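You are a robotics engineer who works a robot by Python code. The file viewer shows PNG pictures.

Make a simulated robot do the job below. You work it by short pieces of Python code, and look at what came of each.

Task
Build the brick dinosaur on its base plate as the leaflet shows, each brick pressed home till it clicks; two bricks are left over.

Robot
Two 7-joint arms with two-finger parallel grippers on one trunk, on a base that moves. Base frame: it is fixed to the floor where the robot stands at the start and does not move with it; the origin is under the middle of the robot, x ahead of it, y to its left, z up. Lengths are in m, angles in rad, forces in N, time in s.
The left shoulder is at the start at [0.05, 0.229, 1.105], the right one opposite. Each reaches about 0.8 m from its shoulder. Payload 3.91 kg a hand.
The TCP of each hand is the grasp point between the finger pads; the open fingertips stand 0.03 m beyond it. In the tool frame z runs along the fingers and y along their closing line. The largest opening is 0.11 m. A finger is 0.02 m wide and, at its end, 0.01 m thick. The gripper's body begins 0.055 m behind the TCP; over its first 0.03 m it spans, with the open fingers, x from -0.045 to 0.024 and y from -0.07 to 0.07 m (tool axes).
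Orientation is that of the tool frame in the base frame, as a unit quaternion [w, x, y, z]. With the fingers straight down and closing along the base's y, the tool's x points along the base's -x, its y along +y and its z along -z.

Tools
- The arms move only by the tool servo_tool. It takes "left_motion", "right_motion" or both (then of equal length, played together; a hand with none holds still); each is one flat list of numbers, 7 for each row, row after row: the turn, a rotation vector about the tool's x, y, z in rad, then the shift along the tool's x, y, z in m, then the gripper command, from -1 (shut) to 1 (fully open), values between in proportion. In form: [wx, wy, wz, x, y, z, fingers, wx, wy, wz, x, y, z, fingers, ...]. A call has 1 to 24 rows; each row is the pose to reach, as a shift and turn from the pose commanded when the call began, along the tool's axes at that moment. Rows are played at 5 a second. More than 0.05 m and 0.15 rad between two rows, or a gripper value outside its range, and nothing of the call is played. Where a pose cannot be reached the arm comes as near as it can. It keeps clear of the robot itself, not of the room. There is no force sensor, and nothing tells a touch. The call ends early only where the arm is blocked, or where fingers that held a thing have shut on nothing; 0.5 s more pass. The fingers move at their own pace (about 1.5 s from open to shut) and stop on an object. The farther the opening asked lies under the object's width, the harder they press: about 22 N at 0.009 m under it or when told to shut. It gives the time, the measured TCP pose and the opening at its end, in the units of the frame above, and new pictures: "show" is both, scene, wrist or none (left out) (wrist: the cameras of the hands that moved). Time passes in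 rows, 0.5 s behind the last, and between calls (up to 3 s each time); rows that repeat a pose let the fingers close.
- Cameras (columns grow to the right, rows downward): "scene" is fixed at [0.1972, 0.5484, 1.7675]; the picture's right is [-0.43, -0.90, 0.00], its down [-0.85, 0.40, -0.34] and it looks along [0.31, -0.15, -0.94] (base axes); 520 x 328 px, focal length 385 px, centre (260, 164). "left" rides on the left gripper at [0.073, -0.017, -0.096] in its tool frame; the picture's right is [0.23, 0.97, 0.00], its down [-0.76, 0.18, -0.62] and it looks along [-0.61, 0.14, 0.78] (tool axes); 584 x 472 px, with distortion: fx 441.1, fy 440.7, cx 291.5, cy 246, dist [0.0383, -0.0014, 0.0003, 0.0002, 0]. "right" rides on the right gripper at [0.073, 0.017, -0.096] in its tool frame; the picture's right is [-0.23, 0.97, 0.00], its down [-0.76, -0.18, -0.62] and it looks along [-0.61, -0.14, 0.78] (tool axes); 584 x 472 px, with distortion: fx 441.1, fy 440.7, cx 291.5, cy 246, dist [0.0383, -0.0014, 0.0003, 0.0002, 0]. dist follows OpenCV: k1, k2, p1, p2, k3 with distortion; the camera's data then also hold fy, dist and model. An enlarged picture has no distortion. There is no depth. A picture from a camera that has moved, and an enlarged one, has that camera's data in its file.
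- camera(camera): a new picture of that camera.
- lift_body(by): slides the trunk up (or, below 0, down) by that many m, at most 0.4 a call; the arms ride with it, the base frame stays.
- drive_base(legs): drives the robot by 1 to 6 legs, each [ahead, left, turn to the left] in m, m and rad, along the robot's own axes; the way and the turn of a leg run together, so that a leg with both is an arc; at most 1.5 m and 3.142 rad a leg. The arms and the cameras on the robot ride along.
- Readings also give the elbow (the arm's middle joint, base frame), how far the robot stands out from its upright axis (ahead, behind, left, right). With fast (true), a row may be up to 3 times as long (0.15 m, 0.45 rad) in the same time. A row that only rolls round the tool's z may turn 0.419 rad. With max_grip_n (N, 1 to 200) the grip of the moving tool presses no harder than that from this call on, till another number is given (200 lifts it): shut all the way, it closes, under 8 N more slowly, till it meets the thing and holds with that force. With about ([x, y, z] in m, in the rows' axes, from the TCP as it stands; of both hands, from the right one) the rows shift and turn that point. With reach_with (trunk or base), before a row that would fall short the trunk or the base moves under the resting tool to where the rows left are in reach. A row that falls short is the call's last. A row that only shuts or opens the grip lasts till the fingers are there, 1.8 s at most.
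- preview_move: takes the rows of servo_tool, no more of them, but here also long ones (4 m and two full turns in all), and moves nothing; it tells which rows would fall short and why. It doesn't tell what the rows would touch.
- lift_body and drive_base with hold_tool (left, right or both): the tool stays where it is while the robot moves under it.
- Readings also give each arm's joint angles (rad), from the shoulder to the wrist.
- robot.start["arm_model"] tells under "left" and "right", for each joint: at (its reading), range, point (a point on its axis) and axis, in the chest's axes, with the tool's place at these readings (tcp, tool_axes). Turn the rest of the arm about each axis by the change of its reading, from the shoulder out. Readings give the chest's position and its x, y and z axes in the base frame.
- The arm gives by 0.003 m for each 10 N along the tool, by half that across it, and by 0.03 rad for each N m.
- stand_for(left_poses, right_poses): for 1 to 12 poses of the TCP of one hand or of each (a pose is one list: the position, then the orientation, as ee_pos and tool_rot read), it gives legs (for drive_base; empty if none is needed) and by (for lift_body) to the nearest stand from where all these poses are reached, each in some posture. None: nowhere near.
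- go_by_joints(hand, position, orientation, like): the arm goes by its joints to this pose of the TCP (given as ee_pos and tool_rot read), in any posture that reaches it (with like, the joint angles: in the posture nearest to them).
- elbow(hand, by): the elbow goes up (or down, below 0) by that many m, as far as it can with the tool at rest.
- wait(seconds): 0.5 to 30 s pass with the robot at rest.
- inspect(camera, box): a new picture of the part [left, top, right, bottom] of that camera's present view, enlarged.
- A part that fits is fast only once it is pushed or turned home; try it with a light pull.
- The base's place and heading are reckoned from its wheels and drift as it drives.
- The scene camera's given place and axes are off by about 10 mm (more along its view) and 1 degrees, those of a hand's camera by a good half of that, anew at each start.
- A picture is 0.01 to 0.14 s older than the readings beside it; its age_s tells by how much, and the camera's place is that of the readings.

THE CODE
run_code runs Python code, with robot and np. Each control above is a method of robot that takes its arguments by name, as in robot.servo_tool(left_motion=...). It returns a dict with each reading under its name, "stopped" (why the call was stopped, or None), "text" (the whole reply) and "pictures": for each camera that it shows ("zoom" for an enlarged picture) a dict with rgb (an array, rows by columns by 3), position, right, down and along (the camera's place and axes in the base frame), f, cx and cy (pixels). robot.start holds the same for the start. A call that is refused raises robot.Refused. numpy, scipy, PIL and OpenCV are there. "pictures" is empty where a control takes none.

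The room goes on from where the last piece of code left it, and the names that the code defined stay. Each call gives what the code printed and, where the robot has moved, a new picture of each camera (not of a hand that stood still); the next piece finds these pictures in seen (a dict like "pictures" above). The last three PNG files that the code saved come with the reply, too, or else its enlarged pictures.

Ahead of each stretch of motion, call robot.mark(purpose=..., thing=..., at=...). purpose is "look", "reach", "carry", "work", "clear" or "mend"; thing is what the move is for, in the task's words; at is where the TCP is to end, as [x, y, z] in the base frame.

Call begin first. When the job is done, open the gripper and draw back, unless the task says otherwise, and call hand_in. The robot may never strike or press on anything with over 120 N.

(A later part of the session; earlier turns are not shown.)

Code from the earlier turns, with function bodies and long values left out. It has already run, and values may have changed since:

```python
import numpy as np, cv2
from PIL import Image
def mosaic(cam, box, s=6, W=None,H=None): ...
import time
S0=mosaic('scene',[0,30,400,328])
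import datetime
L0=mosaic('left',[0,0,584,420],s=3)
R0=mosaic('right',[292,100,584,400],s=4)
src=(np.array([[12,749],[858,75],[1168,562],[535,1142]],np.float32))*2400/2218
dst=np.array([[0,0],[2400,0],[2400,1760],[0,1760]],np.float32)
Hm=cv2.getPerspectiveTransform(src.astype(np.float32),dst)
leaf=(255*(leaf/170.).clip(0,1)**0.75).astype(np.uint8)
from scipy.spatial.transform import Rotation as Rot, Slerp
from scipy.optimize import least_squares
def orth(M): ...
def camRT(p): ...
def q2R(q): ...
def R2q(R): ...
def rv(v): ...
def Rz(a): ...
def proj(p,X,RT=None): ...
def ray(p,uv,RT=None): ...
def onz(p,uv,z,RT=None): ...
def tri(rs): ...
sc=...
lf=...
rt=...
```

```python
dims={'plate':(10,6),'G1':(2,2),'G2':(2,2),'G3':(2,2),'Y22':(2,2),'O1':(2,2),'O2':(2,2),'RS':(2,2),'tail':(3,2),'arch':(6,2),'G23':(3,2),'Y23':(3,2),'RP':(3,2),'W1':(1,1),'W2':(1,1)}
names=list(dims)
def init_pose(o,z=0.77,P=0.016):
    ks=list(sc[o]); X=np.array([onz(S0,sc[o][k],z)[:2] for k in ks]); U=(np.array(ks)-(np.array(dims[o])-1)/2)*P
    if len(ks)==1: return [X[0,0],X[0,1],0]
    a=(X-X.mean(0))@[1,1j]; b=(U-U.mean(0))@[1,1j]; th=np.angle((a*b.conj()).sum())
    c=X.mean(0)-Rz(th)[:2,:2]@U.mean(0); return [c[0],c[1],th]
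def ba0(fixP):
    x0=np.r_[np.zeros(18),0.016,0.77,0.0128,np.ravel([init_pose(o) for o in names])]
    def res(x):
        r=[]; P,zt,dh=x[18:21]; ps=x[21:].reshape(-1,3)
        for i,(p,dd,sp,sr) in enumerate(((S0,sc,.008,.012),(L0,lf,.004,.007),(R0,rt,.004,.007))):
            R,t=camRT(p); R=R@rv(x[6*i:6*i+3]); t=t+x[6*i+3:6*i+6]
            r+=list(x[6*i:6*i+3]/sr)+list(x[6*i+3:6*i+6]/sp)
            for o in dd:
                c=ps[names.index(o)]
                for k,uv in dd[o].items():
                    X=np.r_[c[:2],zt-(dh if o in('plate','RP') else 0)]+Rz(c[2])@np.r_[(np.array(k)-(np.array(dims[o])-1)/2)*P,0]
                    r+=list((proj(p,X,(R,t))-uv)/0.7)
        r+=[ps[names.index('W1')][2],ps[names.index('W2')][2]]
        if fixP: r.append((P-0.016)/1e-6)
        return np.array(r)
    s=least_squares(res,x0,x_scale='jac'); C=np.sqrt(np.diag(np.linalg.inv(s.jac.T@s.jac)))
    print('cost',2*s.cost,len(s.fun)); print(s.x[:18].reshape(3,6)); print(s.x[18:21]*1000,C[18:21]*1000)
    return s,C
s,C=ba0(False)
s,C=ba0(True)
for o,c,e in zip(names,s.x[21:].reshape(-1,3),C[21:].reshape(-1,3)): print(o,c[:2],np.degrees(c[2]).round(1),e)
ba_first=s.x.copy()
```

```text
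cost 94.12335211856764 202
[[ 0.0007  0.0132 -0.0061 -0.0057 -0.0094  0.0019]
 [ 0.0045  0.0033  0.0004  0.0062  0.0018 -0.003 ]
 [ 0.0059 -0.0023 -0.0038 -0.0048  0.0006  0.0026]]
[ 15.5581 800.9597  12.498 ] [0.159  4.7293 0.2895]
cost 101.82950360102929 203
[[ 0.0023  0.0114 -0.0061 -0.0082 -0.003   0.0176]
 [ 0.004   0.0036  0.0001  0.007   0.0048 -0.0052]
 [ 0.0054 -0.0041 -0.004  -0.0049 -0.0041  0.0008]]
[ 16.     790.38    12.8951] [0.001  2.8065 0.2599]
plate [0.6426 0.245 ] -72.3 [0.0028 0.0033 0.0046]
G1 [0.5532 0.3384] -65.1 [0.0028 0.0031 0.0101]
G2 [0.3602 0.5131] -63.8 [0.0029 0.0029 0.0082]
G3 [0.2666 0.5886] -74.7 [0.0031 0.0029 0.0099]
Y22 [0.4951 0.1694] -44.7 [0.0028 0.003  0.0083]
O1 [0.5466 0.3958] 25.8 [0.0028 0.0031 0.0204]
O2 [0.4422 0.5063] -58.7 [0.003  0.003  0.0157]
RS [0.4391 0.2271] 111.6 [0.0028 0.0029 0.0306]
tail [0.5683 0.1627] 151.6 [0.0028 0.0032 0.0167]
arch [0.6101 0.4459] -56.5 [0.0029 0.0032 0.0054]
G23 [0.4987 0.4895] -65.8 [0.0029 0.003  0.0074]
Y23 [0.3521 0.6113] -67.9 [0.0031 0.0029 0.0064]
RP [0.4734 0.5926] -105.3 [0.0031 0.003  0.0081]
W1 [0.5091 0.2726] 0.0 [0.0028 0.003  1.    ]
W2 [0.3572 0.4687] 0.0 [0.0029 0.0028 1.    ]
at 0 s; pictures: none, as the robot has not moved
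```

```python
R_,t_=camRT(S0); SRT=(R_@rv(ba_first[:3]),t_+ba_first[3:6])
k=2400/2218
for nm,uv,z in (('table near-right',(2117,602),.762),('table near-left',(1172,1650),.762),('tray nr',(2050,608),.772),('tray nl',(1213,1525),.772),('tray fl',(740,1035),.772),('tray fr',(1590,240),.772),('leaf br',(1168,562),.765),('leaf bl',(535,1142),.765),('knee',(1960,1230),.5),('knee',(1960,1230),.6),('toe',(1925,1450),0.03)):
    print(nm,onz(S0,np.array(uv)*k,z,SRT))
def Rtool(yaw_deg):
    a=np.radians(yaw_deg); x=np.array([np.cos(a),np.sin(a),0]); z=np.array([0,0,-1.]); return np.array([x,np.cross(z,x),z]).T
def pose7(p,yaw): return [float(v) for v in list(p)+R2q(Rtool(yaw))]
poses=[pose7([.66,.19,.81],107.7),pose7([.66,.19,.96],107.7),pose7([.665,.21,.96],197.7),pose7([.625,.30,.81],107.7),pose7([.568,.163,.80],-28.4),pose7([.267,.589,.80],195.3),pose7([.473,.593,.795],74.7),pose7([.61,.446,.80],123.5),pose7([.495,.169,.80],135.3),pose7([.547,.396,.8],205.8)]
r=robot.stand_for(left_poses=poses); print(r['text'])
r=robot.inspect(camera='scene',box=[300,120,520,328])
```

```text
table near-right [0.4462 0.017  0.762 ]
table near-left [0.1886 0.6627 0.762 ]
tray nr [0.4555 0.0558 0.772 ]
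tray nl [0.2282 0.6252 0.772 ]
tray fl [0.528  0.7438 0.772 ]
tray fr [0.7557 0.1735 0.772 ]
leaf br [0.6758 0.4609 0.765 ]
leaf bl [0.5222 0.8495 0.765 ]
knee [0.2015 0.1809 0.5   ]
knee [0.2005 0.2093 0.6   ]
toe [0.0705 0.1576 0.03  ]
legs: [[0.075, 0.075, 0.0], [0.0, 0.0, -0.262]]
by: 0.0
at 0 s; pictures: scene, 064_zoom.png
```

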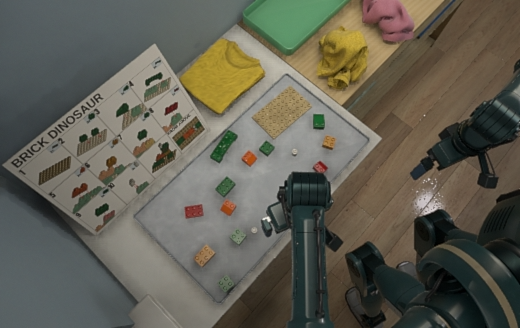

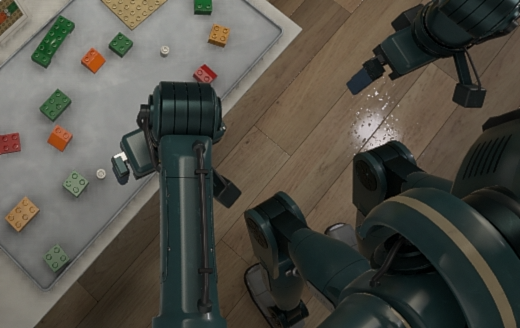

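```python
AM=robot.start['arm_model']['left']
AX=np.array(AM['axis']); AX/=np.linalg.norm(AX,axis=1)[:,None]; PT=np.array(AM['point']); Q0=np.array(AM['at']); QR=np.array(AM['range'])
def rod(a,t):
    K=np.array([[0,-a[2],a[1]],[a[2],0,-a[0]],[-a[1],a[0],0]]); return np.eye(3)+np.sin(t)*K+(1-np.cos(t))*K@K
TR0=orth(np.array(AM['tool_axes']).T)
def fk(q):
    R=np.eye(3); t=np.zeros(3)
    for i in range(7):
        if i==3: el=R@PT[3]+t
        Ri=rod(AX[i],q[i]-Q0[i]); t=t+R@(PT[i]-Ri@PT[i]); R=R@Ri
    return R@np.array(AM['tcp'])+t, R@TR0, el
def ik(p,Rt,q0):
    mid=QR.mean(1); hw=(QR[:,1]-QR[:,0])/2
    def res(q):
        a,R,_=fk(q); return np.r_[(a-p)*100,Rot.from_matrix(R@Rt.T).as_rotvec()*30,0.2*((q-mid)/hw)**3]
    s=least_squares(res,np.clip(q0,QR[:,0]+1e-3,QR[:,1]-1e-3),bounds=(QR[:,0],QR[:,1]),max_nfev=60)
    return s.x,np.linalg.norm(s.fun[:6])
T=[('G3',[.267,.589,.80],195.3),('G3b',[.267,.589,.80],105.3),('G2',[.36,.513,.80],116),('RP',[.473,.593,.795],74.7),('arch',[.61,.446,.80],123.5),('O1',[.547,.396,.8],205.8),('Y22',[.495,.169,.80],135.3),('leg',[.657,.2,.81],107.7),('head',[.66,.19,.94],107.7),('eye',[.665,.21,.96],197.7),('eye2',[.665,.21,.96],17.7),('tailg',[.568,.163,.80],-28.4),('tailg2',[.568,.163,.80],151.6),('tailp2',[.625,.30,.81],287.7)]
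for st in ((.075,.075,-.262),(.10,.06,-.30),(.115,.02,-.2)):
    print(st)
    for nm,p,y in T:
        pc=Rz(-st[2])@(np.array(p)-[st[0],st[1],1.1054]); q0=Q0.copy(); q0[6]+=np.radians(y-180)
        q,e=ik(pc,Rz(-st[2])@Rtool(y),q0); print(' ',nm,q.round(2),round(e,3),(Rz(st[2])@fk(q)[2]+[st[0],st[1],1.1054]).round(2))
```

```text
(0.075, 0.075, -0.262)
  G3 [ 0.47  2.27 -1.74  2.1   1.91 -0.35  0.05] 0.002 [0.16 0.55 1.27]
  G3b [ 0.49  2.27 -1.75  2.1   1.9  -0.37 -1.51] 0.002 [0.16 0.55 1.27]
  G2 [ 0.5   2.11 -1.42  2.2   1.52 -0.63 -0.7 ] 0.001 [0.19 0.57 1.23]
  RP [ 0.66  1.84 -1.31  1.66  1.77 -0.94 -1.79] 0.0 [0.23 0.59 1.16]
  arch [ 0.85  1.32 -1.05  1.51  1.41 -1.38 -0.56] 0.001 [0.33 0.55 1.05]
  O1 [ 0.85  1.43 -1.16  1.85  1.39 -1.31  1.14] 0.0 [0.31 0.56 1.07]
  Y22 [-1.15  2.52  0.62  2.05  1.6  -0.81  0.73] 0.004 [0.46 0.39 1.2 ]
  leg [ 1.35  0.77 -1.56  1.4   1.44 -1.4  -0.36] 0.0 [0.46 0.42 1.05]
  head [-1.08  2.5   0.86  1.43  2.03 -1.26 -0.43] 0.004 [0.45 0.39 1.21]
  eye [-1.04  2.46  0.84  1.41  2.05 -1.3   1.09] 0.003 [0.45 0.4  1.22]
  eye2 [-1.04  2.46  0.85  1.41  2.04 -1.3  -2.05] 0.003 [0.45 0.4  1.22]
  tailg [-1.15  2.57  0.61  1.8   1.84 -0.8  -2.44] 1.108 [0.47 0.37 1.2 ]
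  tailg2 [-1.15  2.57  0.61  1.8   1.84 -0.8   0.71] 1.113 [0.47 0.37 1.2 ]
  tailp2 [ 0.92  1.01 -1.    1.59  1.24 -1.57  2.63] 0.006 [0.39 0.49 1.01]
(0.1, 0.06, -0.3)
  G3 [-0.22  2.21 -1.64  2.06  1.04  0.32  1.08] 0.001 [0.33 0.5  1.27]
  G3b [-0.21  2.21 -1.65  2.06  1.03  0.31 -0.48] 0.001 [0.32 0.5  1.27]
  G2 [ 0.38  2.21 -1.51  2.21  1.61 -0.43 -0.81] 0.001 [0.23 0.53 1.26]
  RP [ 0.78  1.94 -1.5   1.69  1.81 -0.88 -1.87] 0.001 [0.24 0.57 1.17]
  arch [ 0.71  1.48 -1.01  1.62  1.49 -1.27 -0.56] 0.0 [0.34 0.55 1.08]
  O1 [ 0.23  1.61 -0.64  1.95  1.45 -1.17  1.14] 0.0 [0.32 0.56 1.11]
  Y22 [-1.12  2.41  0.57  2.18  1.47 -0.83  0.84] 0.003 [0.49 0.39 1.19]
  leg [ 1.3   0.92 -1.52  1.58  1.41 -1.41 -0.3 ] 0.003 [0.47 0.43 1.05]
  head [-0.96  2.38  0.75  1.61  2.01 -1.21 -0.37] 0.003 [0.47 0.4  1.23]
  eye [-0.91  2.35  0.73  1.59  2.03 -1.26  1.14] 0.002 [0.46 0.41 1.23]
  eye2 [-0.92  2.34  0.74  1.59  2.02 -1.27 -2.  ] 0.002 [0.46 0.41 1.23]
  tailg [-1.15  2.46  0.6   1.91  1.7  -0.83 -2.32] 0.004 [0.49 0.37 1.19]
  tailg2 [-1.15  2.46  0.6   1.91  1.7  -0.83  0.82] 0.004 [0.49 0.37 1.19]
  tailp2 [ 0.85  1.18 -1.    1.74  1.3  -1.5   2.67] 0.002 [0.4  0.5  1.03]
(0.115, 0.02, -0.2)
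  G3 [ 0.66  2.28 -1.84  1.94  2.02 -0.5  -0.23] 0.001 [0.14 0.5  1.25]
  G3b [ 0.7   2.28 -1.85  1.94  1.98 -0.52 -1.77] 0.002 [0.14 0.5  1.25]
  G2 [ 0.53  2.15 -1.5   2.11  1.67 -0.6  -0.99] 0.001 [0.19 0.52 1.24]
  RP [ 0.75  1.84 -1.4   1.56  1.82 -0.95 -1.97] 0.001 [0.23 0.54 1.15]
  arch [ 0.91  1.4  -1.17  1.53  1.47 -1.31 -0.66] 0.0 [0.33 0.52 1.07]
  O1 [ 0.57  1.52 -0.92  1.88  1.42 -1.25  1.02] 0.0 [0.3  0.53 1.09]
  Y22 [-1.11  2.41  0.57  2.19  1.46 -0.83  0.74] 0.003 [0.46 0.39 1.19]
  leg [ 1.33  0.89 -1.56  1.56  1.42 -1.4  -0.37] 0.0 [0.46 0.42 1.05]
  head [-0.99  2.41  0.78  1.6   2.01 -1.22 -0.44] 0.003 [0.45 0.39 1.23]
  eye [-0.94  2.38  0.77  1.58  2.03 -1.27  1.07] 0.003 [0.44 0.4  1.23]
  eye2 [-0.95  2.37  0.78  1.58  2.02 -1.27 -2.07] 0.003 [0.44 0.4  1.23]
  tailg [ 1.34  0.94 -1.66  1.92  1.34 -1.36 -2.43] 0.001 [0.45 0.43 1.06]
  tailg2 [ 1.27  0.94 -1.58  1.92  1.32 -1.4   0.7 ] 0.003 [0.44 0.43 1.05]
  tailp2 [ 0.97  1.14 -1.13  1.7   1.32 -1.48  2.59] 0.002 [0.39 0.48 1.03]
at 0 s; pictures: none, as the robot has not moved
```

```python
robot.mark(purpose='reach',thing='green 2x2 brick (first leg)',at=[0.553,0.338,0.805])
r=robot.drive_base(legs=[[0.087,0.045,-0.33]])
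print(r['text']); last=r
```

```text
t: 1.7
left_ee_pos: [0.5103, 0.3173, 1.0155]
left_tool_rot: [0.001, 0.161, 0.987, 0.0]
left_width: 0.1099
left_joint angles: [0.379, 1.955, -0.237, 2.159, 1.957, -1.508, 0.457]
left_elbow: [0.2845, 0.5145, 1.217]
right_ee_pos: [0.3798, -0.0068, 1.0099]
right_tool_rot: [0.0, 0.161, 0.987, 0.0]
right_width: 0.1097
right_joint angles: [1.588, 0.044, -1.271, 1.934, -1.443, 1.845, -1.23]
right_elbow: [0.3674, -0.2949, 1.1189]
trunk travel left (down, up): [-0.325, 0.178]
robot x, y, heading: [0.098, 0.031, -0.321]
stands out: [0.418, 0.295, 0.589, 0.295]
chest position: [0.0957, 0.0304, 1.1055]
chest axes: [[0.9486, -0.3166, -0.0003], [0.3166, 0.9486, 0.0], [0.0003, -0.0001, 1.0]]
at 2 s; pictures: scene, right, left
```

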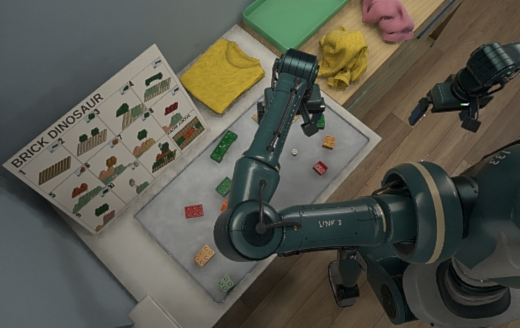

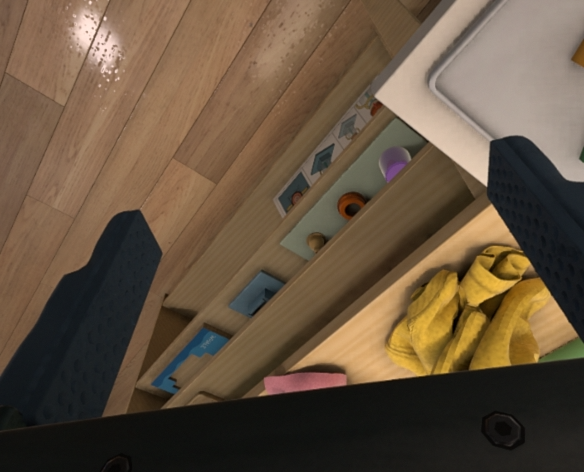

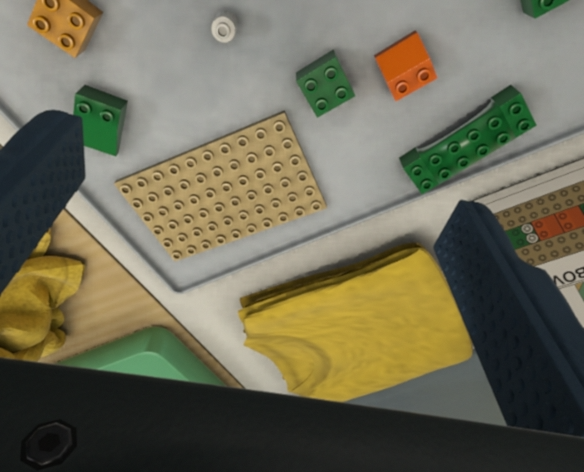

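```python
L1=mosaic('left',[0,0,584,420],s=3)
SN=['P','H','hp','hb','rs','ri','hs','g','hl','rr']
SH=np.array([.016,.0192,.0064,.0064,.0048,.003,.004,.0001,.006,.0078])
def e(n): v=np.zeros(len(SN)); v[SN.index(n)]=1; return v
Z_=np.zeros(len(SN))
kind={o:'box' for o in dims}; kind.update(O1='slope',O2='slope',RS='slope',tail='slope',arch='arch',W1='round',W2='round')
def hvec(o): return e('hb') if o=='plate' else e('hp') if o=='RP' else e('H')
def build(o):
    nx,ny=dims[o]; h=hvec(o); X=e('P')*nx/2-e('g'); Y=e('P')*ny/2-e('g'); A=[];Tn=[];tag=[]; polys=[]; cyl=[]
    def line(a,b,tg):
        a=np.array(a);b=np.array(b); d=(b-a)@SH; L=np.linalg.norm(d); n=max(3,int(L/0.0012))
        for u in np.linspace(0.0012/L,1-0.0012/L,n): A.append(a+(b-a)*u); Tn.append(d/L); tag.append(tg)
    def circ(cx,cy,z,r,n,tg):
        for a in np.arange(n)*2*np.pi/n: A.append(np.array([cx+r*np.cos(a),cy+r*np.sin(a),z])); Tn.append([-np.sin(a),np.cos(a),0]); tag.append(tg)
    if kind[o]=='round':
        circ(Z_,Z_,Z_,e('rr'),40,'bot'); circ(Z_,Z_,h,e('rr'),40,'top'); cyl.append((Z_,Z_,Z_,h,e('rr')))
    else:
        prof=[(-X,Z_),(X,Z_),(X,h),(-X,h)] if kind[o]!='slope' else [(-X,Z_),(X,Z_),(X,h),(e('P')*(nx/2-1),h),(-X,e('hl'))]
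        for i,(a,b) in enumerate(zip(prof,prof[1:]+prof[:1])):
            for sg in (-1,1):
                if kind[o]=='arch' and i in(0,2):
                    for s2 in (-1,1): line([s2*X,sg*Y,a[1]],[s2*2*e('P'),sg*Y,a[1]],'bot' if i==0 else 'top')
                else: line([a[0],sg*Y,a[1]],[b[0],sg*Y,b[1]],'bot' if i==0 else 'top')
            line([a[0],-Y,a[1]],[a[0],Y,a[1]],'bot' if i<2 else 'top')
        polys.append((prof,Y))
    for i in range(nx):
        if kind[o]=='slope' and i<nx-1: continue
        for j in range(ny):
            cx=e('P')*(i-(nx-1)/2); cy=e('P')*(j-(ny-1)/2)
            n=14 if o=='plate' else 24
            circ(cx,cy,h+e('hs'),e('rs'),n,'so'); circ(cx,cy,h+e('hs'),e('ri'),n,'si'); cyl.append((cx,cy,h,h+e('hs'),e('rs')))
    return dict(A=np.array(A),T=np.array(Tn),tag=np.array(tag),polys=polys,cyl=np.array(cyl))
MOD={o:build(o) for o in dims}
def occl(X,c,poses,sh):
    occ=np.zeros(len(X),bool); eps=0.00012
    for o,(R,t) in poses.items():
        p=(X-t)@R; d=(c-t)@R-p
        for prof,Y in MOD[o]['polys']:
            pr=np.array([[a@sh,b@sh] for a,b in prof]); N=[[0,1,0],[0,-1,0]]; D=[Y@sh]*2
            for a,b in zip(pr,np.roll(pr,-1,0)):
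                n=np.array([b[1]-a[1],0,a[0]-b[0]]); n/=np.linalg.norm(n); N.append(n); D.append(n[0]*a[0]+n[2]*a[1])
            N=np.array(N); num=np.array(D)-eps-p@N.T; den=d@N.T+1e-15; s=num/den
            lo=np.where(den<0,s,0).max(1).clip(0); hi=np.where(den>0,s,1).min(1); occ|=lo<hi
        for cx,cy,z0,z1,r in MOD[o]['cyl']@sh:
            px=p[:,0]-cx; py=p[:,1]-cy; a=d[:,0]**2+d[:,1]**2; b=px*d[:,0]+py*d[:,1]; cc=px*px+py*py-(r-eps)**2; ds=b*b-a*cc
            sq=np.sqrt(ds.clip(0)); s0=(z0-p[:,2])/d[:,2]; s1=(z1-eps-p[:,2])/d[:,2]
            lo=np.maximum(np.maximum((-b-sq)/a,np.minimum(s0,s1)),0); hi=np.minimum((-b+sq)/a,np.maximum(s0,s1)); occ|=(ds>0)&(lo<hi)
    return occ
def prep(p,wrist=True,sig=1.0):
    im=p['rgb'].astype(np.float32); p['sm']=cv2.GaussianBlur(im,(0,0),sig)
    b=cv2.GaussianBlur(im,(0,0),2.5)
    m=((b[...,2]>b[...,1]-3)&(b.max(2)<75)&(b[...,0]<b[...,2]+3))
    m=cv2.morphologyEx(m.astype(np.uint8),cv2.MORPH_OPEN,np.ones((15,15),np.uint8))|(p['rgb'].max(2)==0)
    p['mask']=cv2.dilate(m,np.ones((15,15),np.uint8))>0
    return p
def samples(o,pose,c,sh):
    M=MOD[o]; A,Tn,tag=M['A'],M['T'],M['tag']
    if kind[o]=='round':
        cl=(c-pose[1])@pose[0]; a0=np.arctan2(cl[1],cl[0]); dd=np.hypot(cl[0],cl[1])
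        if dd>0.02:
            da=np.arccos(sh[SN.index('rr')]/dd); ex=[np.array([e('rr')*np.cos(a),e('rr')*np.sin(a),e('H')*u]) for a in (a0-da,a0+da) for u in np.linspace(.1,.9,12)]
            A=np.r_[A,ex]; Tn=np.r_[Tn,[[0,0,1]]*24]; tag=np.r_[tag,['top']*24]
    return A,Tn,tag
def match(p,RT,poses,objs,sh,rng=5,thr=2.0,skip=()):
    out={}; Hh,Ww=p['rgb'].shape[:2]
    for o in objs:
        R,t=poses[o]; A,Tn,tag=samples(o,poses[o],RT[1],sh); X=(A@sh)@R.T+t
        uv=proj(p,X,RT); ok=((X-RT[1])@RT[0][:,2]>0.03)&(uv[:,0]>rng+3)&(uv[:,0]<Ww-rng-3)&(uv[:,1]>rng+3)&(uv[:,1]<Hh-rng-3)&~np.isin(tag,skip)
        i=np.where(ok)[0]
        if len(i)==0: continue
        i=i[~p['mask'][uv[i,1].astype(int),uv[i,0].astype(int)]]
        if len(i)==0: continue
        i=i[~occl(X[i],RT[1],poses,sh)]
        if len(i)<8: continue
        tv=proj(p,X[i]+1e-4*Tn[i]@R.T,RT)-uv[i]; tv/=np.linalg.norm(tv,axis=1)[:,None]; n=np.c_[-tv[:,1],tv[:,0]]
        ss=np.arange(-rng-1,rng+1.01,0.5); prof=0
        for w in (-1.5,0,1.5):
            pts=(uv[i]+w*tv)[:,None]+ss[None,:,None]*n[:,None]
            prof=prof+cv2.remap(p['sm'],pts[...,0].astype(np.float32),pts[...,1].astype(np.float32),cv2.INTER_CUBIC)/3
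        g=np.linalg.norm(prof[:,2:]-prof[:,:-2],axis=2); s1=ss[1:-1]
        pk=(g[:,1:-1]>=g[:,2:])&(g[:,1:-1]>=g[:,:-2]); sco=np.where(pk,g[:,1:-1],0)*np.exp(-0.5*(s1[1:-1]/(0.7*rng))**2)
        k=sco.argmax(1)+1; r_=np.arange(len(i)); a,b,c=g[r_,k-1],g[r_,k],g[r_,k+1]
        off=s1[k]+0.25*(a-c)/np.minimum(a-2*b+c,-1e-6); good=(sco.max(1)>0)&(b>thr)
        if good.sum()<8: continue
        out[o]=dict(A=A[i][good],n=n[good],uv=(uv[i]+off[:,None]*n)[good],w=np.minimum(b[good]/8,1),tag=tag[i][good],nvis=len(i))
    return out
def eres(p,RT,pose,m,sh): return ((proj(p,(m['A']@sh)@pose[0].T+pose[1],RT)-m['uv'])*m['n']).sum(1)*m['w']
def overlay(p,RT,poses,sh,fn,box=None,k=1,gam=0.8):
    im=(255*(p['rgb']/255.)**gam).astype(np.uint8)
    if box is None: box=[0,0,im.shape[1],im.shape[0]]
    im=cv2.resize(im[box[1]:box[3],box[0]:box[2]],None,fx=k,fy=k,interpolation=cv2.INTER_CUBIC if k>1 else cv2.INTER_AREA)
    for o,ps in poses.items():
        A,_,_=samples(o,ps,RT[1],sh); X=(A@sh)@ps[0].T+ps[1]; X=X[((X-RT[1])@RT[0][:,2]>0.03)]
        if len(X)==0: continue
        X=X[~occl(X,RT[1],poses,sh)]
        for u,v in (proj(p,X,RT)-box[:2]+.5)*k-.5:
            if 0<=u<im.shape[1] and 0<=v<im.shape[0]: cv2.circle(im,(int(u*16),int(v*16)),14,(255,0,255),-1,cv2.LINE_AA,4)
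    Image.fromarray(im).save(fn)
for p in (S0,L0,R0,L1): prep(p)
ZT=ba_first[19]-SH[1]-SH[6]
XY={o:c.copy() for o,c in zip(names,ba_first[21:].reshape(-1,3))}
def flat(XY,zt): return {o:(Rz(c[2]),np.array([c[0],c[1],zt])) for o,c in XY.items()}
def pnp(p,RT,X,uv):
    s=least_squares(lambda x:(proj(p,X,(RT[0]@rv(x[:3]),RT[1]+x[3:]))-uv).ravel(),np.zeros(6),x_scale='jac'); print('pnp',s.x,np.abs(s.fun).max())
    return RT[0]@rv(s.x[:3]),RT[1]+s.x[3:]
def stud(o,k,poses,sh): return poses[o][1]+poses[o][0]@np.r_[(np.array(k)-(np.array(dims[o])-1)/2)*sh[0],hvec(o)@sh+sh[6]]
overlay(L1,camRT(L1),flat(XY,ZT),SH,'a.png')
```

```text
at 2 s; pictures: a.png
```

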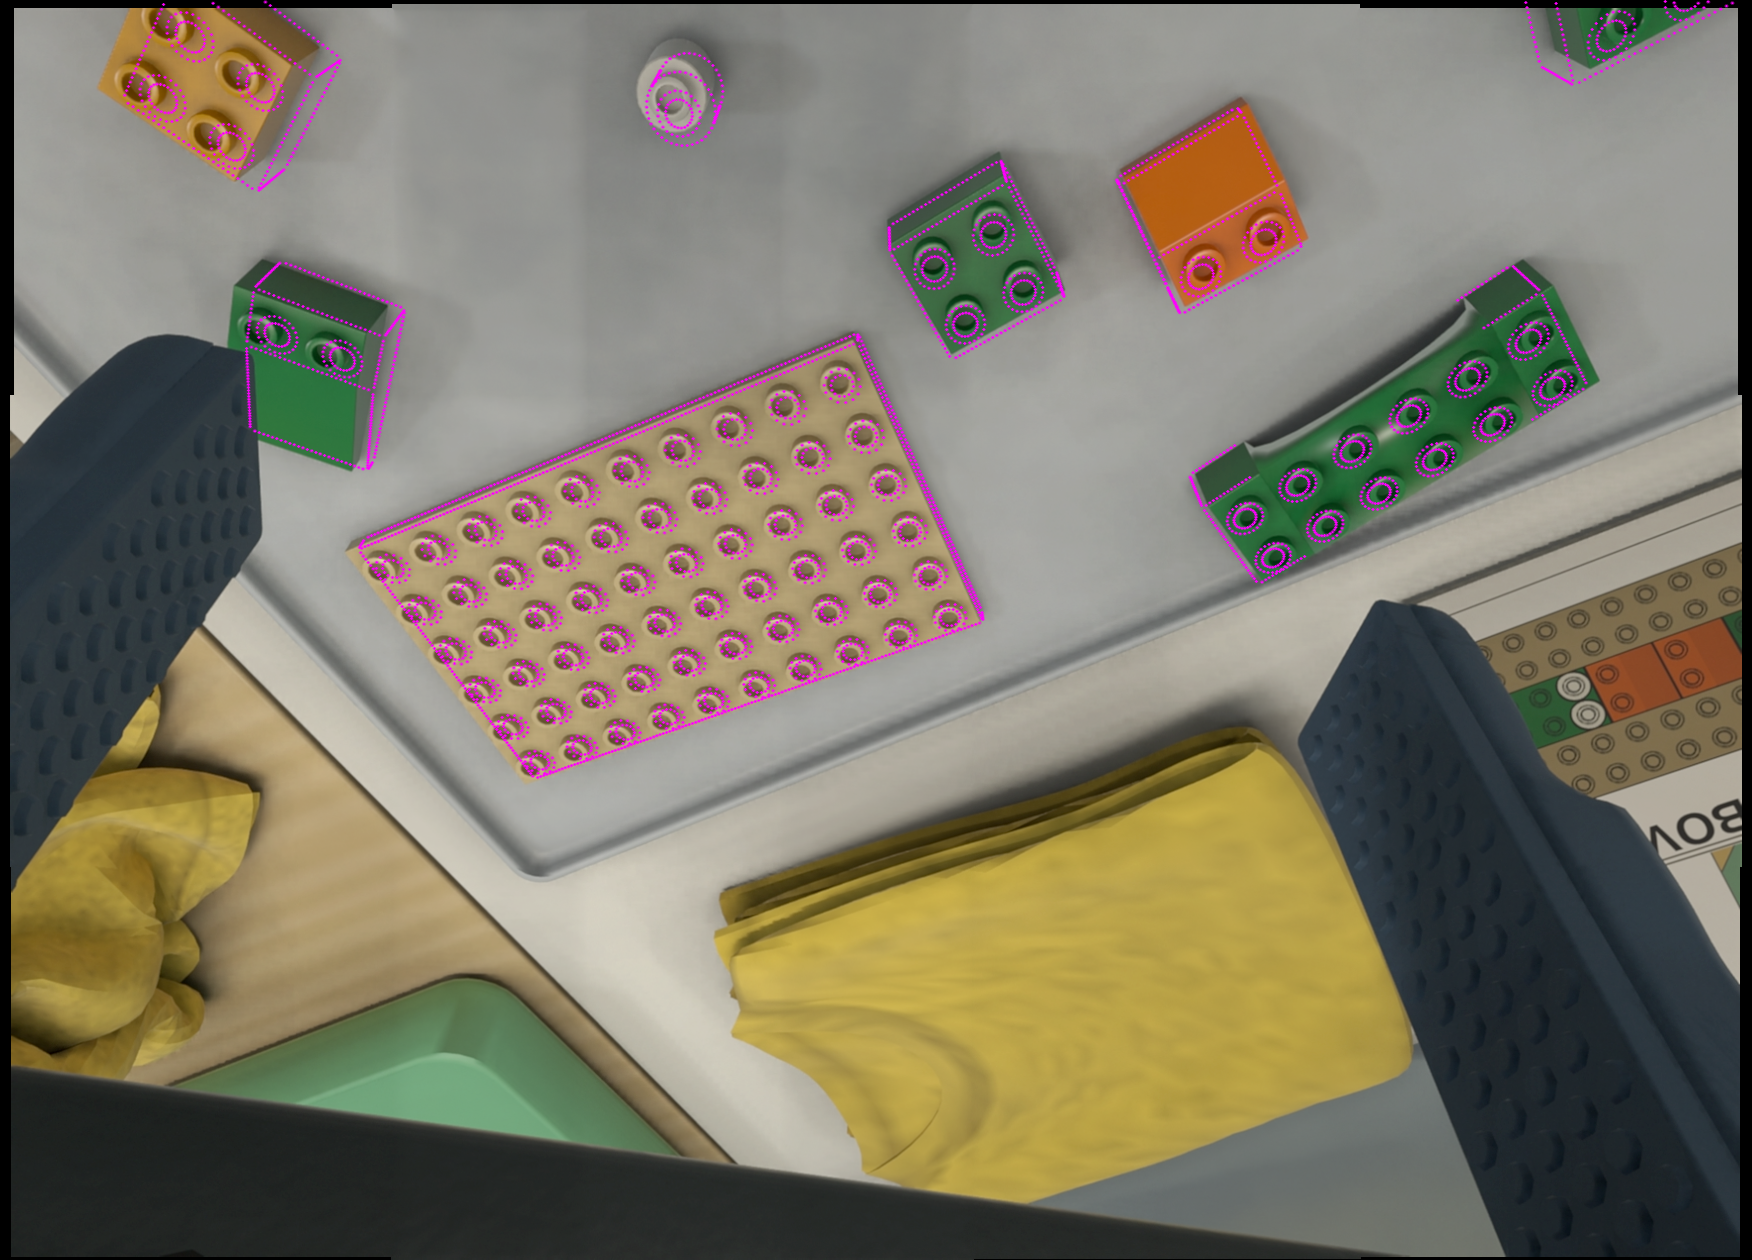

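```python
PS=flat(XY,ZT)
pk=[('plate',(0,0),(838,382)),('plate',(0,5),(948,617)),('plate',(9,0),(379,570)),('plate',(9,5),(529,767)),('G1',(0,0),(993,222)),('W1',(0,0),(671,97)),('tail',(2,0),(324,354)),('Y22',(1,1),(208,132)),('arch',(0,0),(1535,337)),('arch',(5,1),(1276,557))]
RT1=pnp(L1,camRT(L1),np.array([stud(o,k,PS,SH) for o,k,_ in pk]),np.array([u for *_,u in pk]))
views=[S0,L0,R0,L1]
RTs=[(camRT(p)[0]@rv(ba_first[6*i:6*i+3]),camRT(p)[1]+ba_first[6*i+3:6*i+6]) for i,p in enumerate(views[:3])]+[RT1]
def joint(views,RTs,XY,zt,sh,rngs,objsets=None,freeF=False):
    nm=[o for o in XY if o!='plate']
    for rng in rngs:
        ps=flat(XY,zt)
        ms=[match(p,RT,ps,list(XY) if objsets is None else objsets[i],sh,rng=rng if p is not S0 else min(rng,2.5)) for i,(p,RT) in enumerate(zip(views,RTs))]
        nv=len(views)
        def unpack(x):
            R2=[(RT[0]@rv(x[6*i:6*i+3]),RT[1]+x[6*i+3:6*i+6]) for i,RT in enumerate(RTs)]
            s2=sh+np.r_[0,x[6*nv:6*nv+9]]; X2=dict(XY); X2.update({o:XY[o]+x[6*nv+9+3*j:6*nv+12+3*j] for j,o in enumerate(nm)}); return R2,s2,X2
        def res(x):
            R2,s2,X2=unpack(x); ps=flat(X2,zt)
            vs=[dict(p,f=p['f']*(1+x[-1]),cx=p['cx']+x[-2]*1000,cy=p['cy']+x[-3]*1000) if (freeF and p is not S0 and p is not R0) else p for p in views]
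            return np.concatenate([eres(p,RT,ps[o],m[o],s2) for p,RT,m in zip(vs,R2,ms) for o in m]+[x*3])
        s=least_squares(res,np.zeros(6*nv+9+3*len(nm)+3),loss='cauchy',f_scale=0.5,x_scale='jac',max_nfev=15)
        RTs,sh,XY=unpack(s.x)
        for w in ('W1','W2'):
            if w in XY: XY[w][2]=0
        print(rng,len(s.fun),np.median(np.abs(s.fun)).round(3),(sh*1000).round(2),s.x[-3:])
    return RTs,XY,sh
t0=time.time()
RTs,XY,SH=joint(views,RTs,XY,ZT,SH,[4,3,2.5,2])
_=joint(views,RTs,XY,ZT,SH,[2],freeF=True)
print(time.time()-t0)
for p,RT in zip(views,RTs):
    R,t=camRT(p); print(Rot.from_matrix(R.T@RT[0]).as_rotvec(),Rot.from_matrix(RT[0]@R.T).as_rotvec(),RT[1]-t)
overlay(L1,RTs[3],flat(XY,ZT),SH,'a.png',box=[600,0,1400,500],k=2)
overlay(L0,RTs[1],flat(XY,ZT),SH,'b.png',box=[880,280,1720,860],k=2)
```

```text
pnp [ 0.0059  0.0098  0.0029  0.0058 -0.0033 -0.0056] 2.889677041184541
4 20419 0.257 [16.   18.9   5.97  6.11  4.5   2.87  4.12  0.28  6.75  7.67] [0. 0. 0.]
3 20298 0.194 [16.   18.9   5.99  6.12  4.55  2.88  4.18  0.28  6.74  7.69] [0. 0. 0.]
2.5 20225 0.188 [16.   18.88  6.    6.13  4.56  2.88  4.2   0.28  6.74  7.68] [0. 0. 0.]
2 20085 0.186 [16.   18.88  6.    6.14  4.56  2.87  4.2   0.28  6.74  7.69] [0. 0. 0.]
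2 20085 0.186 [16.   18.87  6.    6.14  4.56  2.87  4.2   0.28  6.74  7.69] [-0.0001  0.0001  0.    ]
14.581591606140137
[ 0.0016  0.0119 -0.0074] [-0.0131  0.0044  0.0029] [-0.0083 -0.0026  0.0177]
[0.0033 0.0054 0.0004] [0.0036 0.0043 0.0031] [ 0.0059  0.0041 -0.0057]
[ 0.0039 -0.0035 -0.004 ] [-0.0042  0.005   0.0009] [-0.0065 -0.0046  0.0004]
[0.0028 0.0029 0.0021] [0.0038 0.0025 0.0002] [ 0.0047 -0.0007 -0.0069]
at 2 s; pictures: a.png, b.png
```

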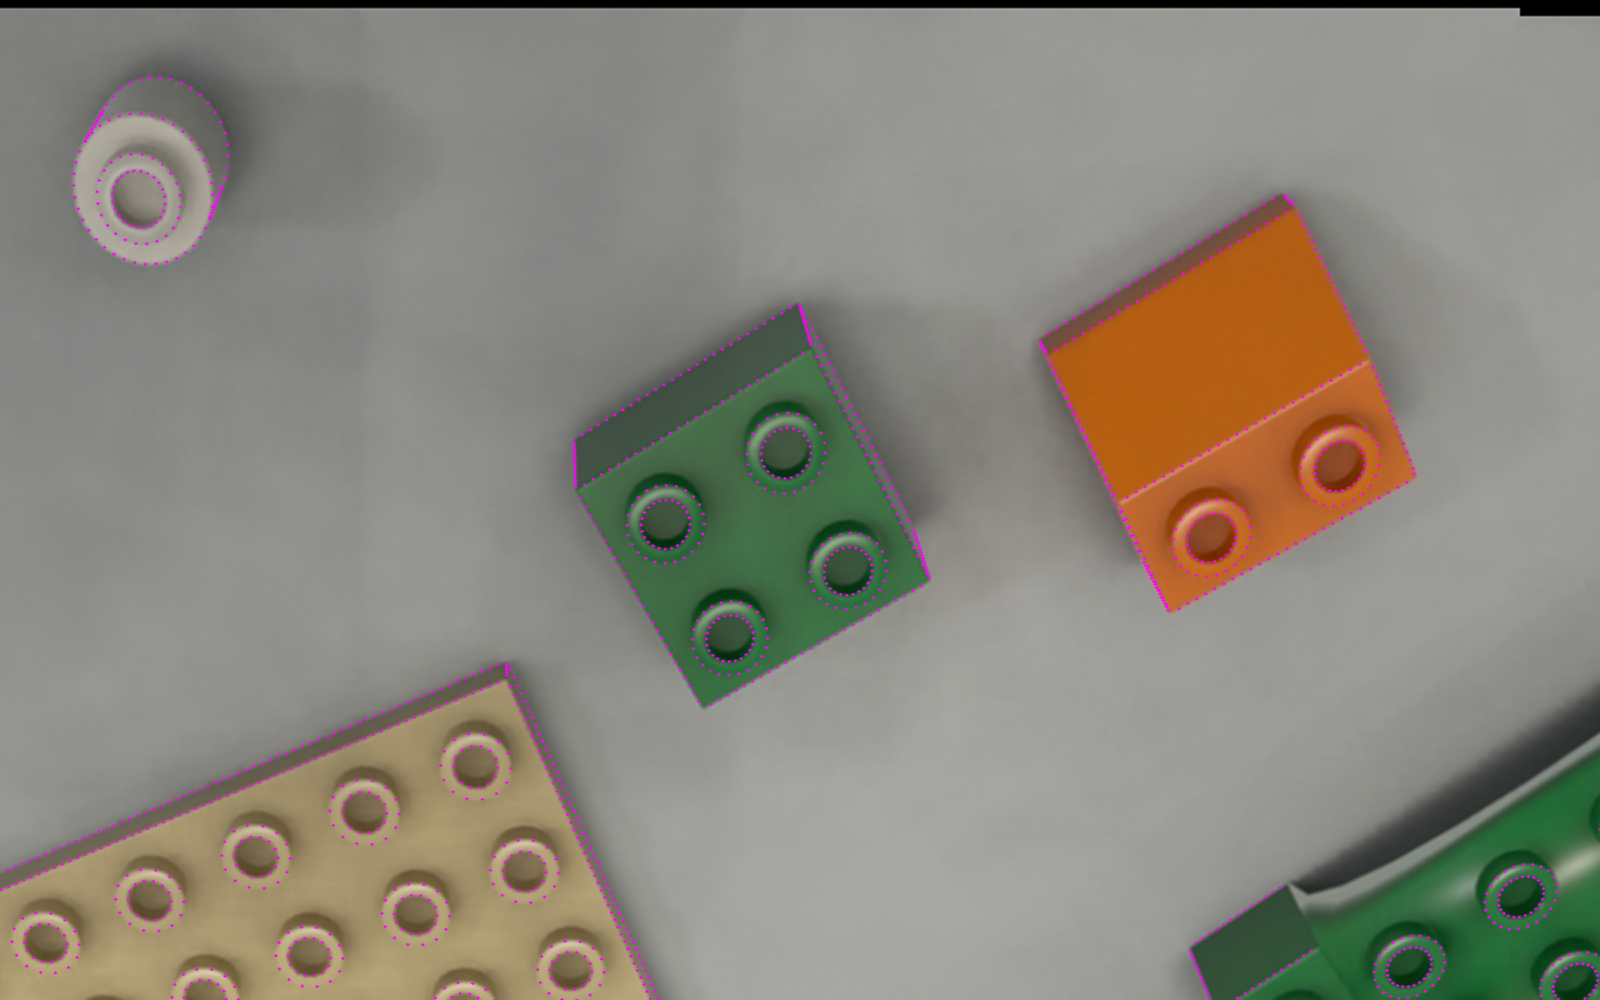

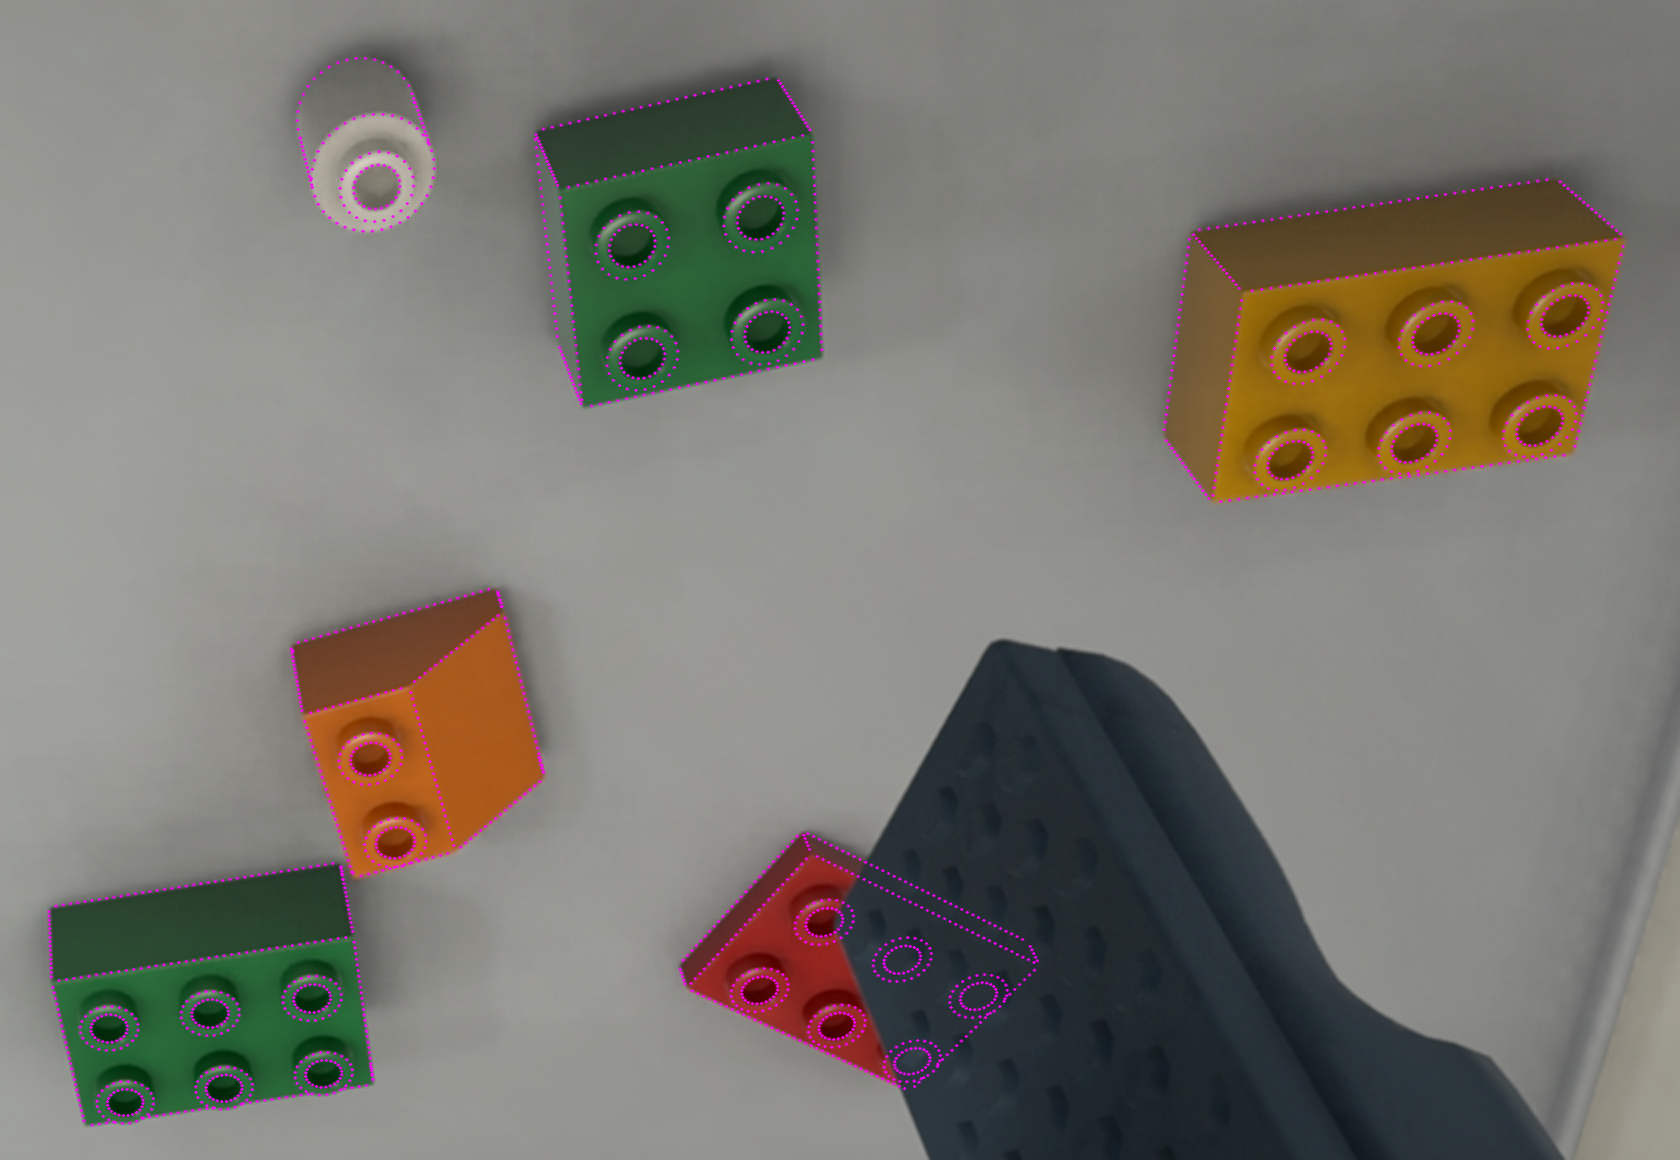

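```python
def yaw_of(R): return np.degrees(np.arctan2(R[1,0],R[0,0]))
ch=np.array(last['chest axes']); hd=np.degrees(np.arctan2(ch[0,1],ch[0,0]))
CMD=dict(p=np.array(last['left_ee_pos'],float),R=Rtool(180+hd),w=0.11)
LOG=[]
def gcmd(w): return float(np.clip(w/0.055-1,-1,1))
def rows_of(path):
    out=[]
    for p,R,w in path: out+=[float(v) for v in np.r_[Rot.from_matrix(CMD['R'].T@R).as_rotvec(),CMD['R'].T@(p-CMD['p']),gcmd(w)]]
    return out
def play(path,**kw):
    global last
    r=robot.servo_tool(left_motion=rows_of(path),**kw); last=r
    CMD.update(p=np.array(path[-1][0],float),R=path[-1][1],w=path[-1][2]); LOG.append((dict(CMD),{k:v for k,v in r.items() if k!='pictures'}))
    print('t',r['t'],'stopped',r['stopped'],'cmd',CMD['p'],'meas-cmd mm',((np.array(r['left_ee_pos'])-CMD['p'])*1000).round(1),'rot mrad',(Rot.from_matrix(q2R(r['left_tool_rot'])@CMD['R'].T).as_rotvec()*1000).round(0),'w',r['left_width'],'q',r['left_joint angles'],'chest',r['chest position'])
    if r['stopped']: print(r['text'])
    return r
def sm(u): u=np.clip(u,0,1); return 0.5-0.5*np.cos(np.pi*u)
def trap(u,a):
    u=np.clip(u,0,1); v=1/(1-a); return v*u*u/(2*a) if u<a else 1-v*(1-u)**2/(2*a) if u>1-a else v*(u-a/2)
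def arc(p1,R1,w1=None,ztop=None,nup=0,ndn=0,start=None,vmax=0.04,wmax=0.14,kup=2,kdn=3,dyaw=None,nmin=3):
    p0,R0_,w0=start if start is not None else (CMD['p'],CMD['R'],CMD['w']); p1=np.array(p1,float); w1=w0 if w1 is None else w1
    dr=Rot.from_matrix(R1@R0_.T).as_rotvec()
    for nl in range(nmin,60):
        N=nup+nl+ndn; path=[]; a=min(0.5,2.5/nl)
        for i in range(1,N+1):
            u=trap((i-nup)/nl,a); p=p0+(p1-p0)*u
            p[2]=p0[2]+(p1[2]-p0[2])*sm(i/N) if ztop is None else p0[2]+(ztop-p0[2])*sm(i/(nup+kup))+(p1[2]-ztop)*sm(1-(N-i)/(ndn+kdn))
            path.append((p,rv(dr*u)@R0_,w0+(w1-w0)*np.clip((i-nup)/max(1,nl*0.7),0,1)))
        pp=np.array([p0]+[x[0] for x in path]); st=np.linalg.norm(np.diff(pp,axis=0),axis=1).max(); lat=np.linalg.norm(np.diff(pp[:,:2],axis=0),axis=1).max()
        if lat<=vmax and st<=(0.048 if ztop is not None else vmax) and np.linalg.norm(dr)/nl/(1-a)<=wmax: return path
    raise ValueError('no path')
def show(path):
    for p,R,w in path: print(p,round(yaw_of(R),1),round(w,4))
off=camRT(L1)[1]-RTs[3][1]
g=np.r_[XY['G1'][:2]+off[:2],0.862]
path=arc(g,Rtool(np.degrees(XY['G1'][2])+180),0.052,ndn=1); show(path)
print(robot.preview_move(left_motion=rows_of(path))['text'])
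robot.mark(purpose='reach',thing='green 2x2 brick (first leg)',at=[float(g[0]),float(g[1]),0.815])
r=play(path)
```

```text
[0.5115 0.318  1.0117] 160.1 0.1008
[0.515  0.32   1.0008] 155.9 0.0916
[0.5205 0.3232 0.9839] 149.1 0.0824
[0.5264 0.3266 0.9625] 142.0 0.0732
[0.5322 0.3299 0.9388] 134.9 0.064
[0.5381 0.3333 0.915 ] 127.8 0.0548
[0.5436 0.3365 0.8936] 121.1 0.052
[0.5471 0.3385 0.8767] 116.8 0.052
[0.5483 0.3392 0.8658] 115.4 0.052
[0.5483 0.3392 0.862 ] 115.4 0.052
every row is in reach
t 4.1 stopped None cmd [0.5483 0.3392 0.862 ] meas-cmd mm [ 0.7 -2.8 -1.2] rot mrad [ 0.  0. -1.] w 0.0525 q [0.229, 1.669, -0.478, 2.037, 1.546, -1.309, -0.372] chest [0.0958, 0.0306, 1.1055]
at 4 s; pictures: scene, left
```

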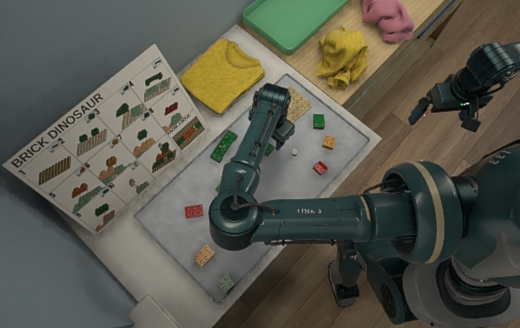

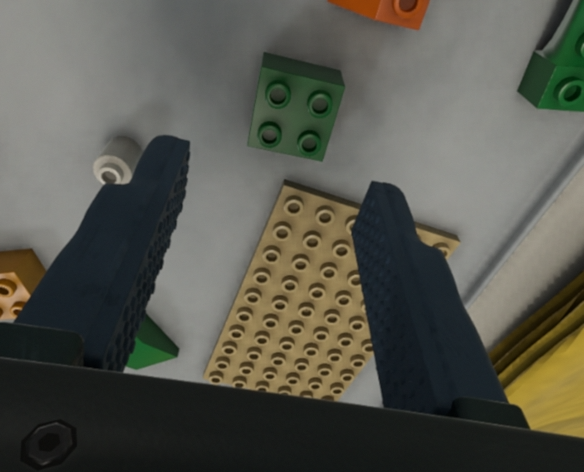

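```python
def fitcam(p,RT,poses,objs,sh,rngs=(12,7,4,3,2.5),skip=(),verbose=True):
    for rng in rngs:
        m=match(p,RT,poses,objs,sh,rng=rng,skip=skip)
        f=lambda x:np.concatenate([eres(p,(RT[0]@rv(x[:3]),RT[1]+x[3:]),poses[o],m[o],sh) for o in m]+[x*10])
        s=least_squares(f,np.zeros(6),loss='cauchy',f_scale=max(0.5,rng/5),x_scale='jac',max_nfev=20)
        RT=(RT[0]@rv(s.x[:3]),RT[1]+s.x[3:])
    if verbose: print('fitcam',{o:(len(m[o]['w']),m[o]['nvis'],float(np.median(np.abs(eres(p,RT,poses[o],m[o],sh))).round(2))) for o in m})
    return RT
L2=prep(mosaic('left',[0,0,584,420],s=3))
rr_=robot.camera(camera='left'); print(rr_['text']); print(last['text'])
PS=flat(XY,ZT)
pk=[('plate',(0,0),(293,207)),('plate',(0,1),(325,216)),('plate',(9,0),(217,379)),('G1',(0,0),(278,95)),('G1',(1,1),(309,143)),('W1',(0,0),(110,177))]
RT2=pnp(L2,camRT(L2),np.array([stud(o,k,PS,SH) for o,k,_ in pk]),np.array([u for *_,u in pk])*3)
RT2=fitcam(L2,RT2,PS,list(PS),SH)
views=[S0,L0,R0,L1,L2]; RTs=RTs[:4]+[RT2]
RTs,XY,SH=joint(views,RTs,XY,ZT,SH,[2.5,2])
for p,RT in zip(views,RTs):
    R,t=camRT(p); print(Rot.from_matrix(R.T@RT[0]).as_rotvec(),Rot.from_matrix(RT[0]@R.T).as_rotvec(),RT[1]-t)
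print(RTs[4][1]-RTs[3][1],camRT(L2)[1]-camRT(L1)[1])
overlay(L2,RTs[4],flat(XY,ZT),SH,'a.png',gam=0.6)
```

```text
taken
t: 4.1
left_ee_pos: [0.549, 0.3364, 0.8608]
left_tool_rot: [0.0, 0.535, 0.845, 0.0]
left_width: 0.0525
left_joint angles: [0.229, 1.669, -0.478, 2.037, 1.546, -1.309, -0.372]
left_elbow: [0.3243, 0.5228, 1.1292]
right_ee_pos: [0.38, -0.0068, 1.01]
right_tool_rot: [0.0, 0.161, 0.987, 0.0]
right_width: 0.1097
right_joint angles: [1.59, 0.044, -1.271, 1.934, -1.443, 1.845, -1.23]
right_elbow: [0.3674, -0.2949, 1.1189]
left joints allow a turn about the tool's z of: [2.618, -3.316]
trunk travel left (down, up): [-0.325, 0.178]
robot x, y, heading: [0.0984, 0.0311, -0.321]
stands out: [0.418, 0.295, 0.6, 0.295]
chest position: [0.0958, 0.0306, 1.1055]
chest axes: [[0.9484, -0.317, 0.0], [0.317, 0.9484, 0.0], [0.0, 0.0, 1.0]]
pnp [ 0.0025  0.007   0.0104  0.0079 -0.0056 -0.0066] 1.8503545429867927
fitcam {'plate': (1670, 1719, 0.2), 'G1': (394, 396, 0.5), 'Y22': (99, 109, 0.37), 'O1': (67, 67, 0.5), 'tail': (99, 102, 0.37), 'arch': (102, 103, 0.33), 'W1': (80, 83, 0.79)}
2.5 22731 0.194 [16.   18.91  6.04  6.14  4.57  2.89  4.17  0.29  6.76  7.69] [0. 0. 0.]
2 22624 0.191 [16.   18.91  6.05  6.14  4.57  2.89  4.17  0.29  6.76  7.69] [0. 0. 0.]
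[ 0.0013  0.012  -0.0075] [-0.0131  0.0047  0.0029] [-0.0079 -0.0027  0.0177]
[0.0032 0.0057 0.0004] [0.0039 0.0041 0.0032] [ 0.0059  0.004  -0.0058]
[ 0.0037 -0.0036 -0.0038] [-0.0042  0.0048  0.0007] [-0.0065 -0.0045  0.0002]
[0.0024 0.0023 0.0019] [ 0.0032  0.0021 -0.0001] [ 0.0046 -0.0004 -0.007 ]
[0.001  0.0039 0.0034] [ 0.004  -0.0035 -0.0002] [ 0.0081 -0.0045 -0.0074]
[ 0.0681  0.0673 -0.1541] [ 0.0647  0.0714 -0.1537]
at 4 s; pictures: a.png
```

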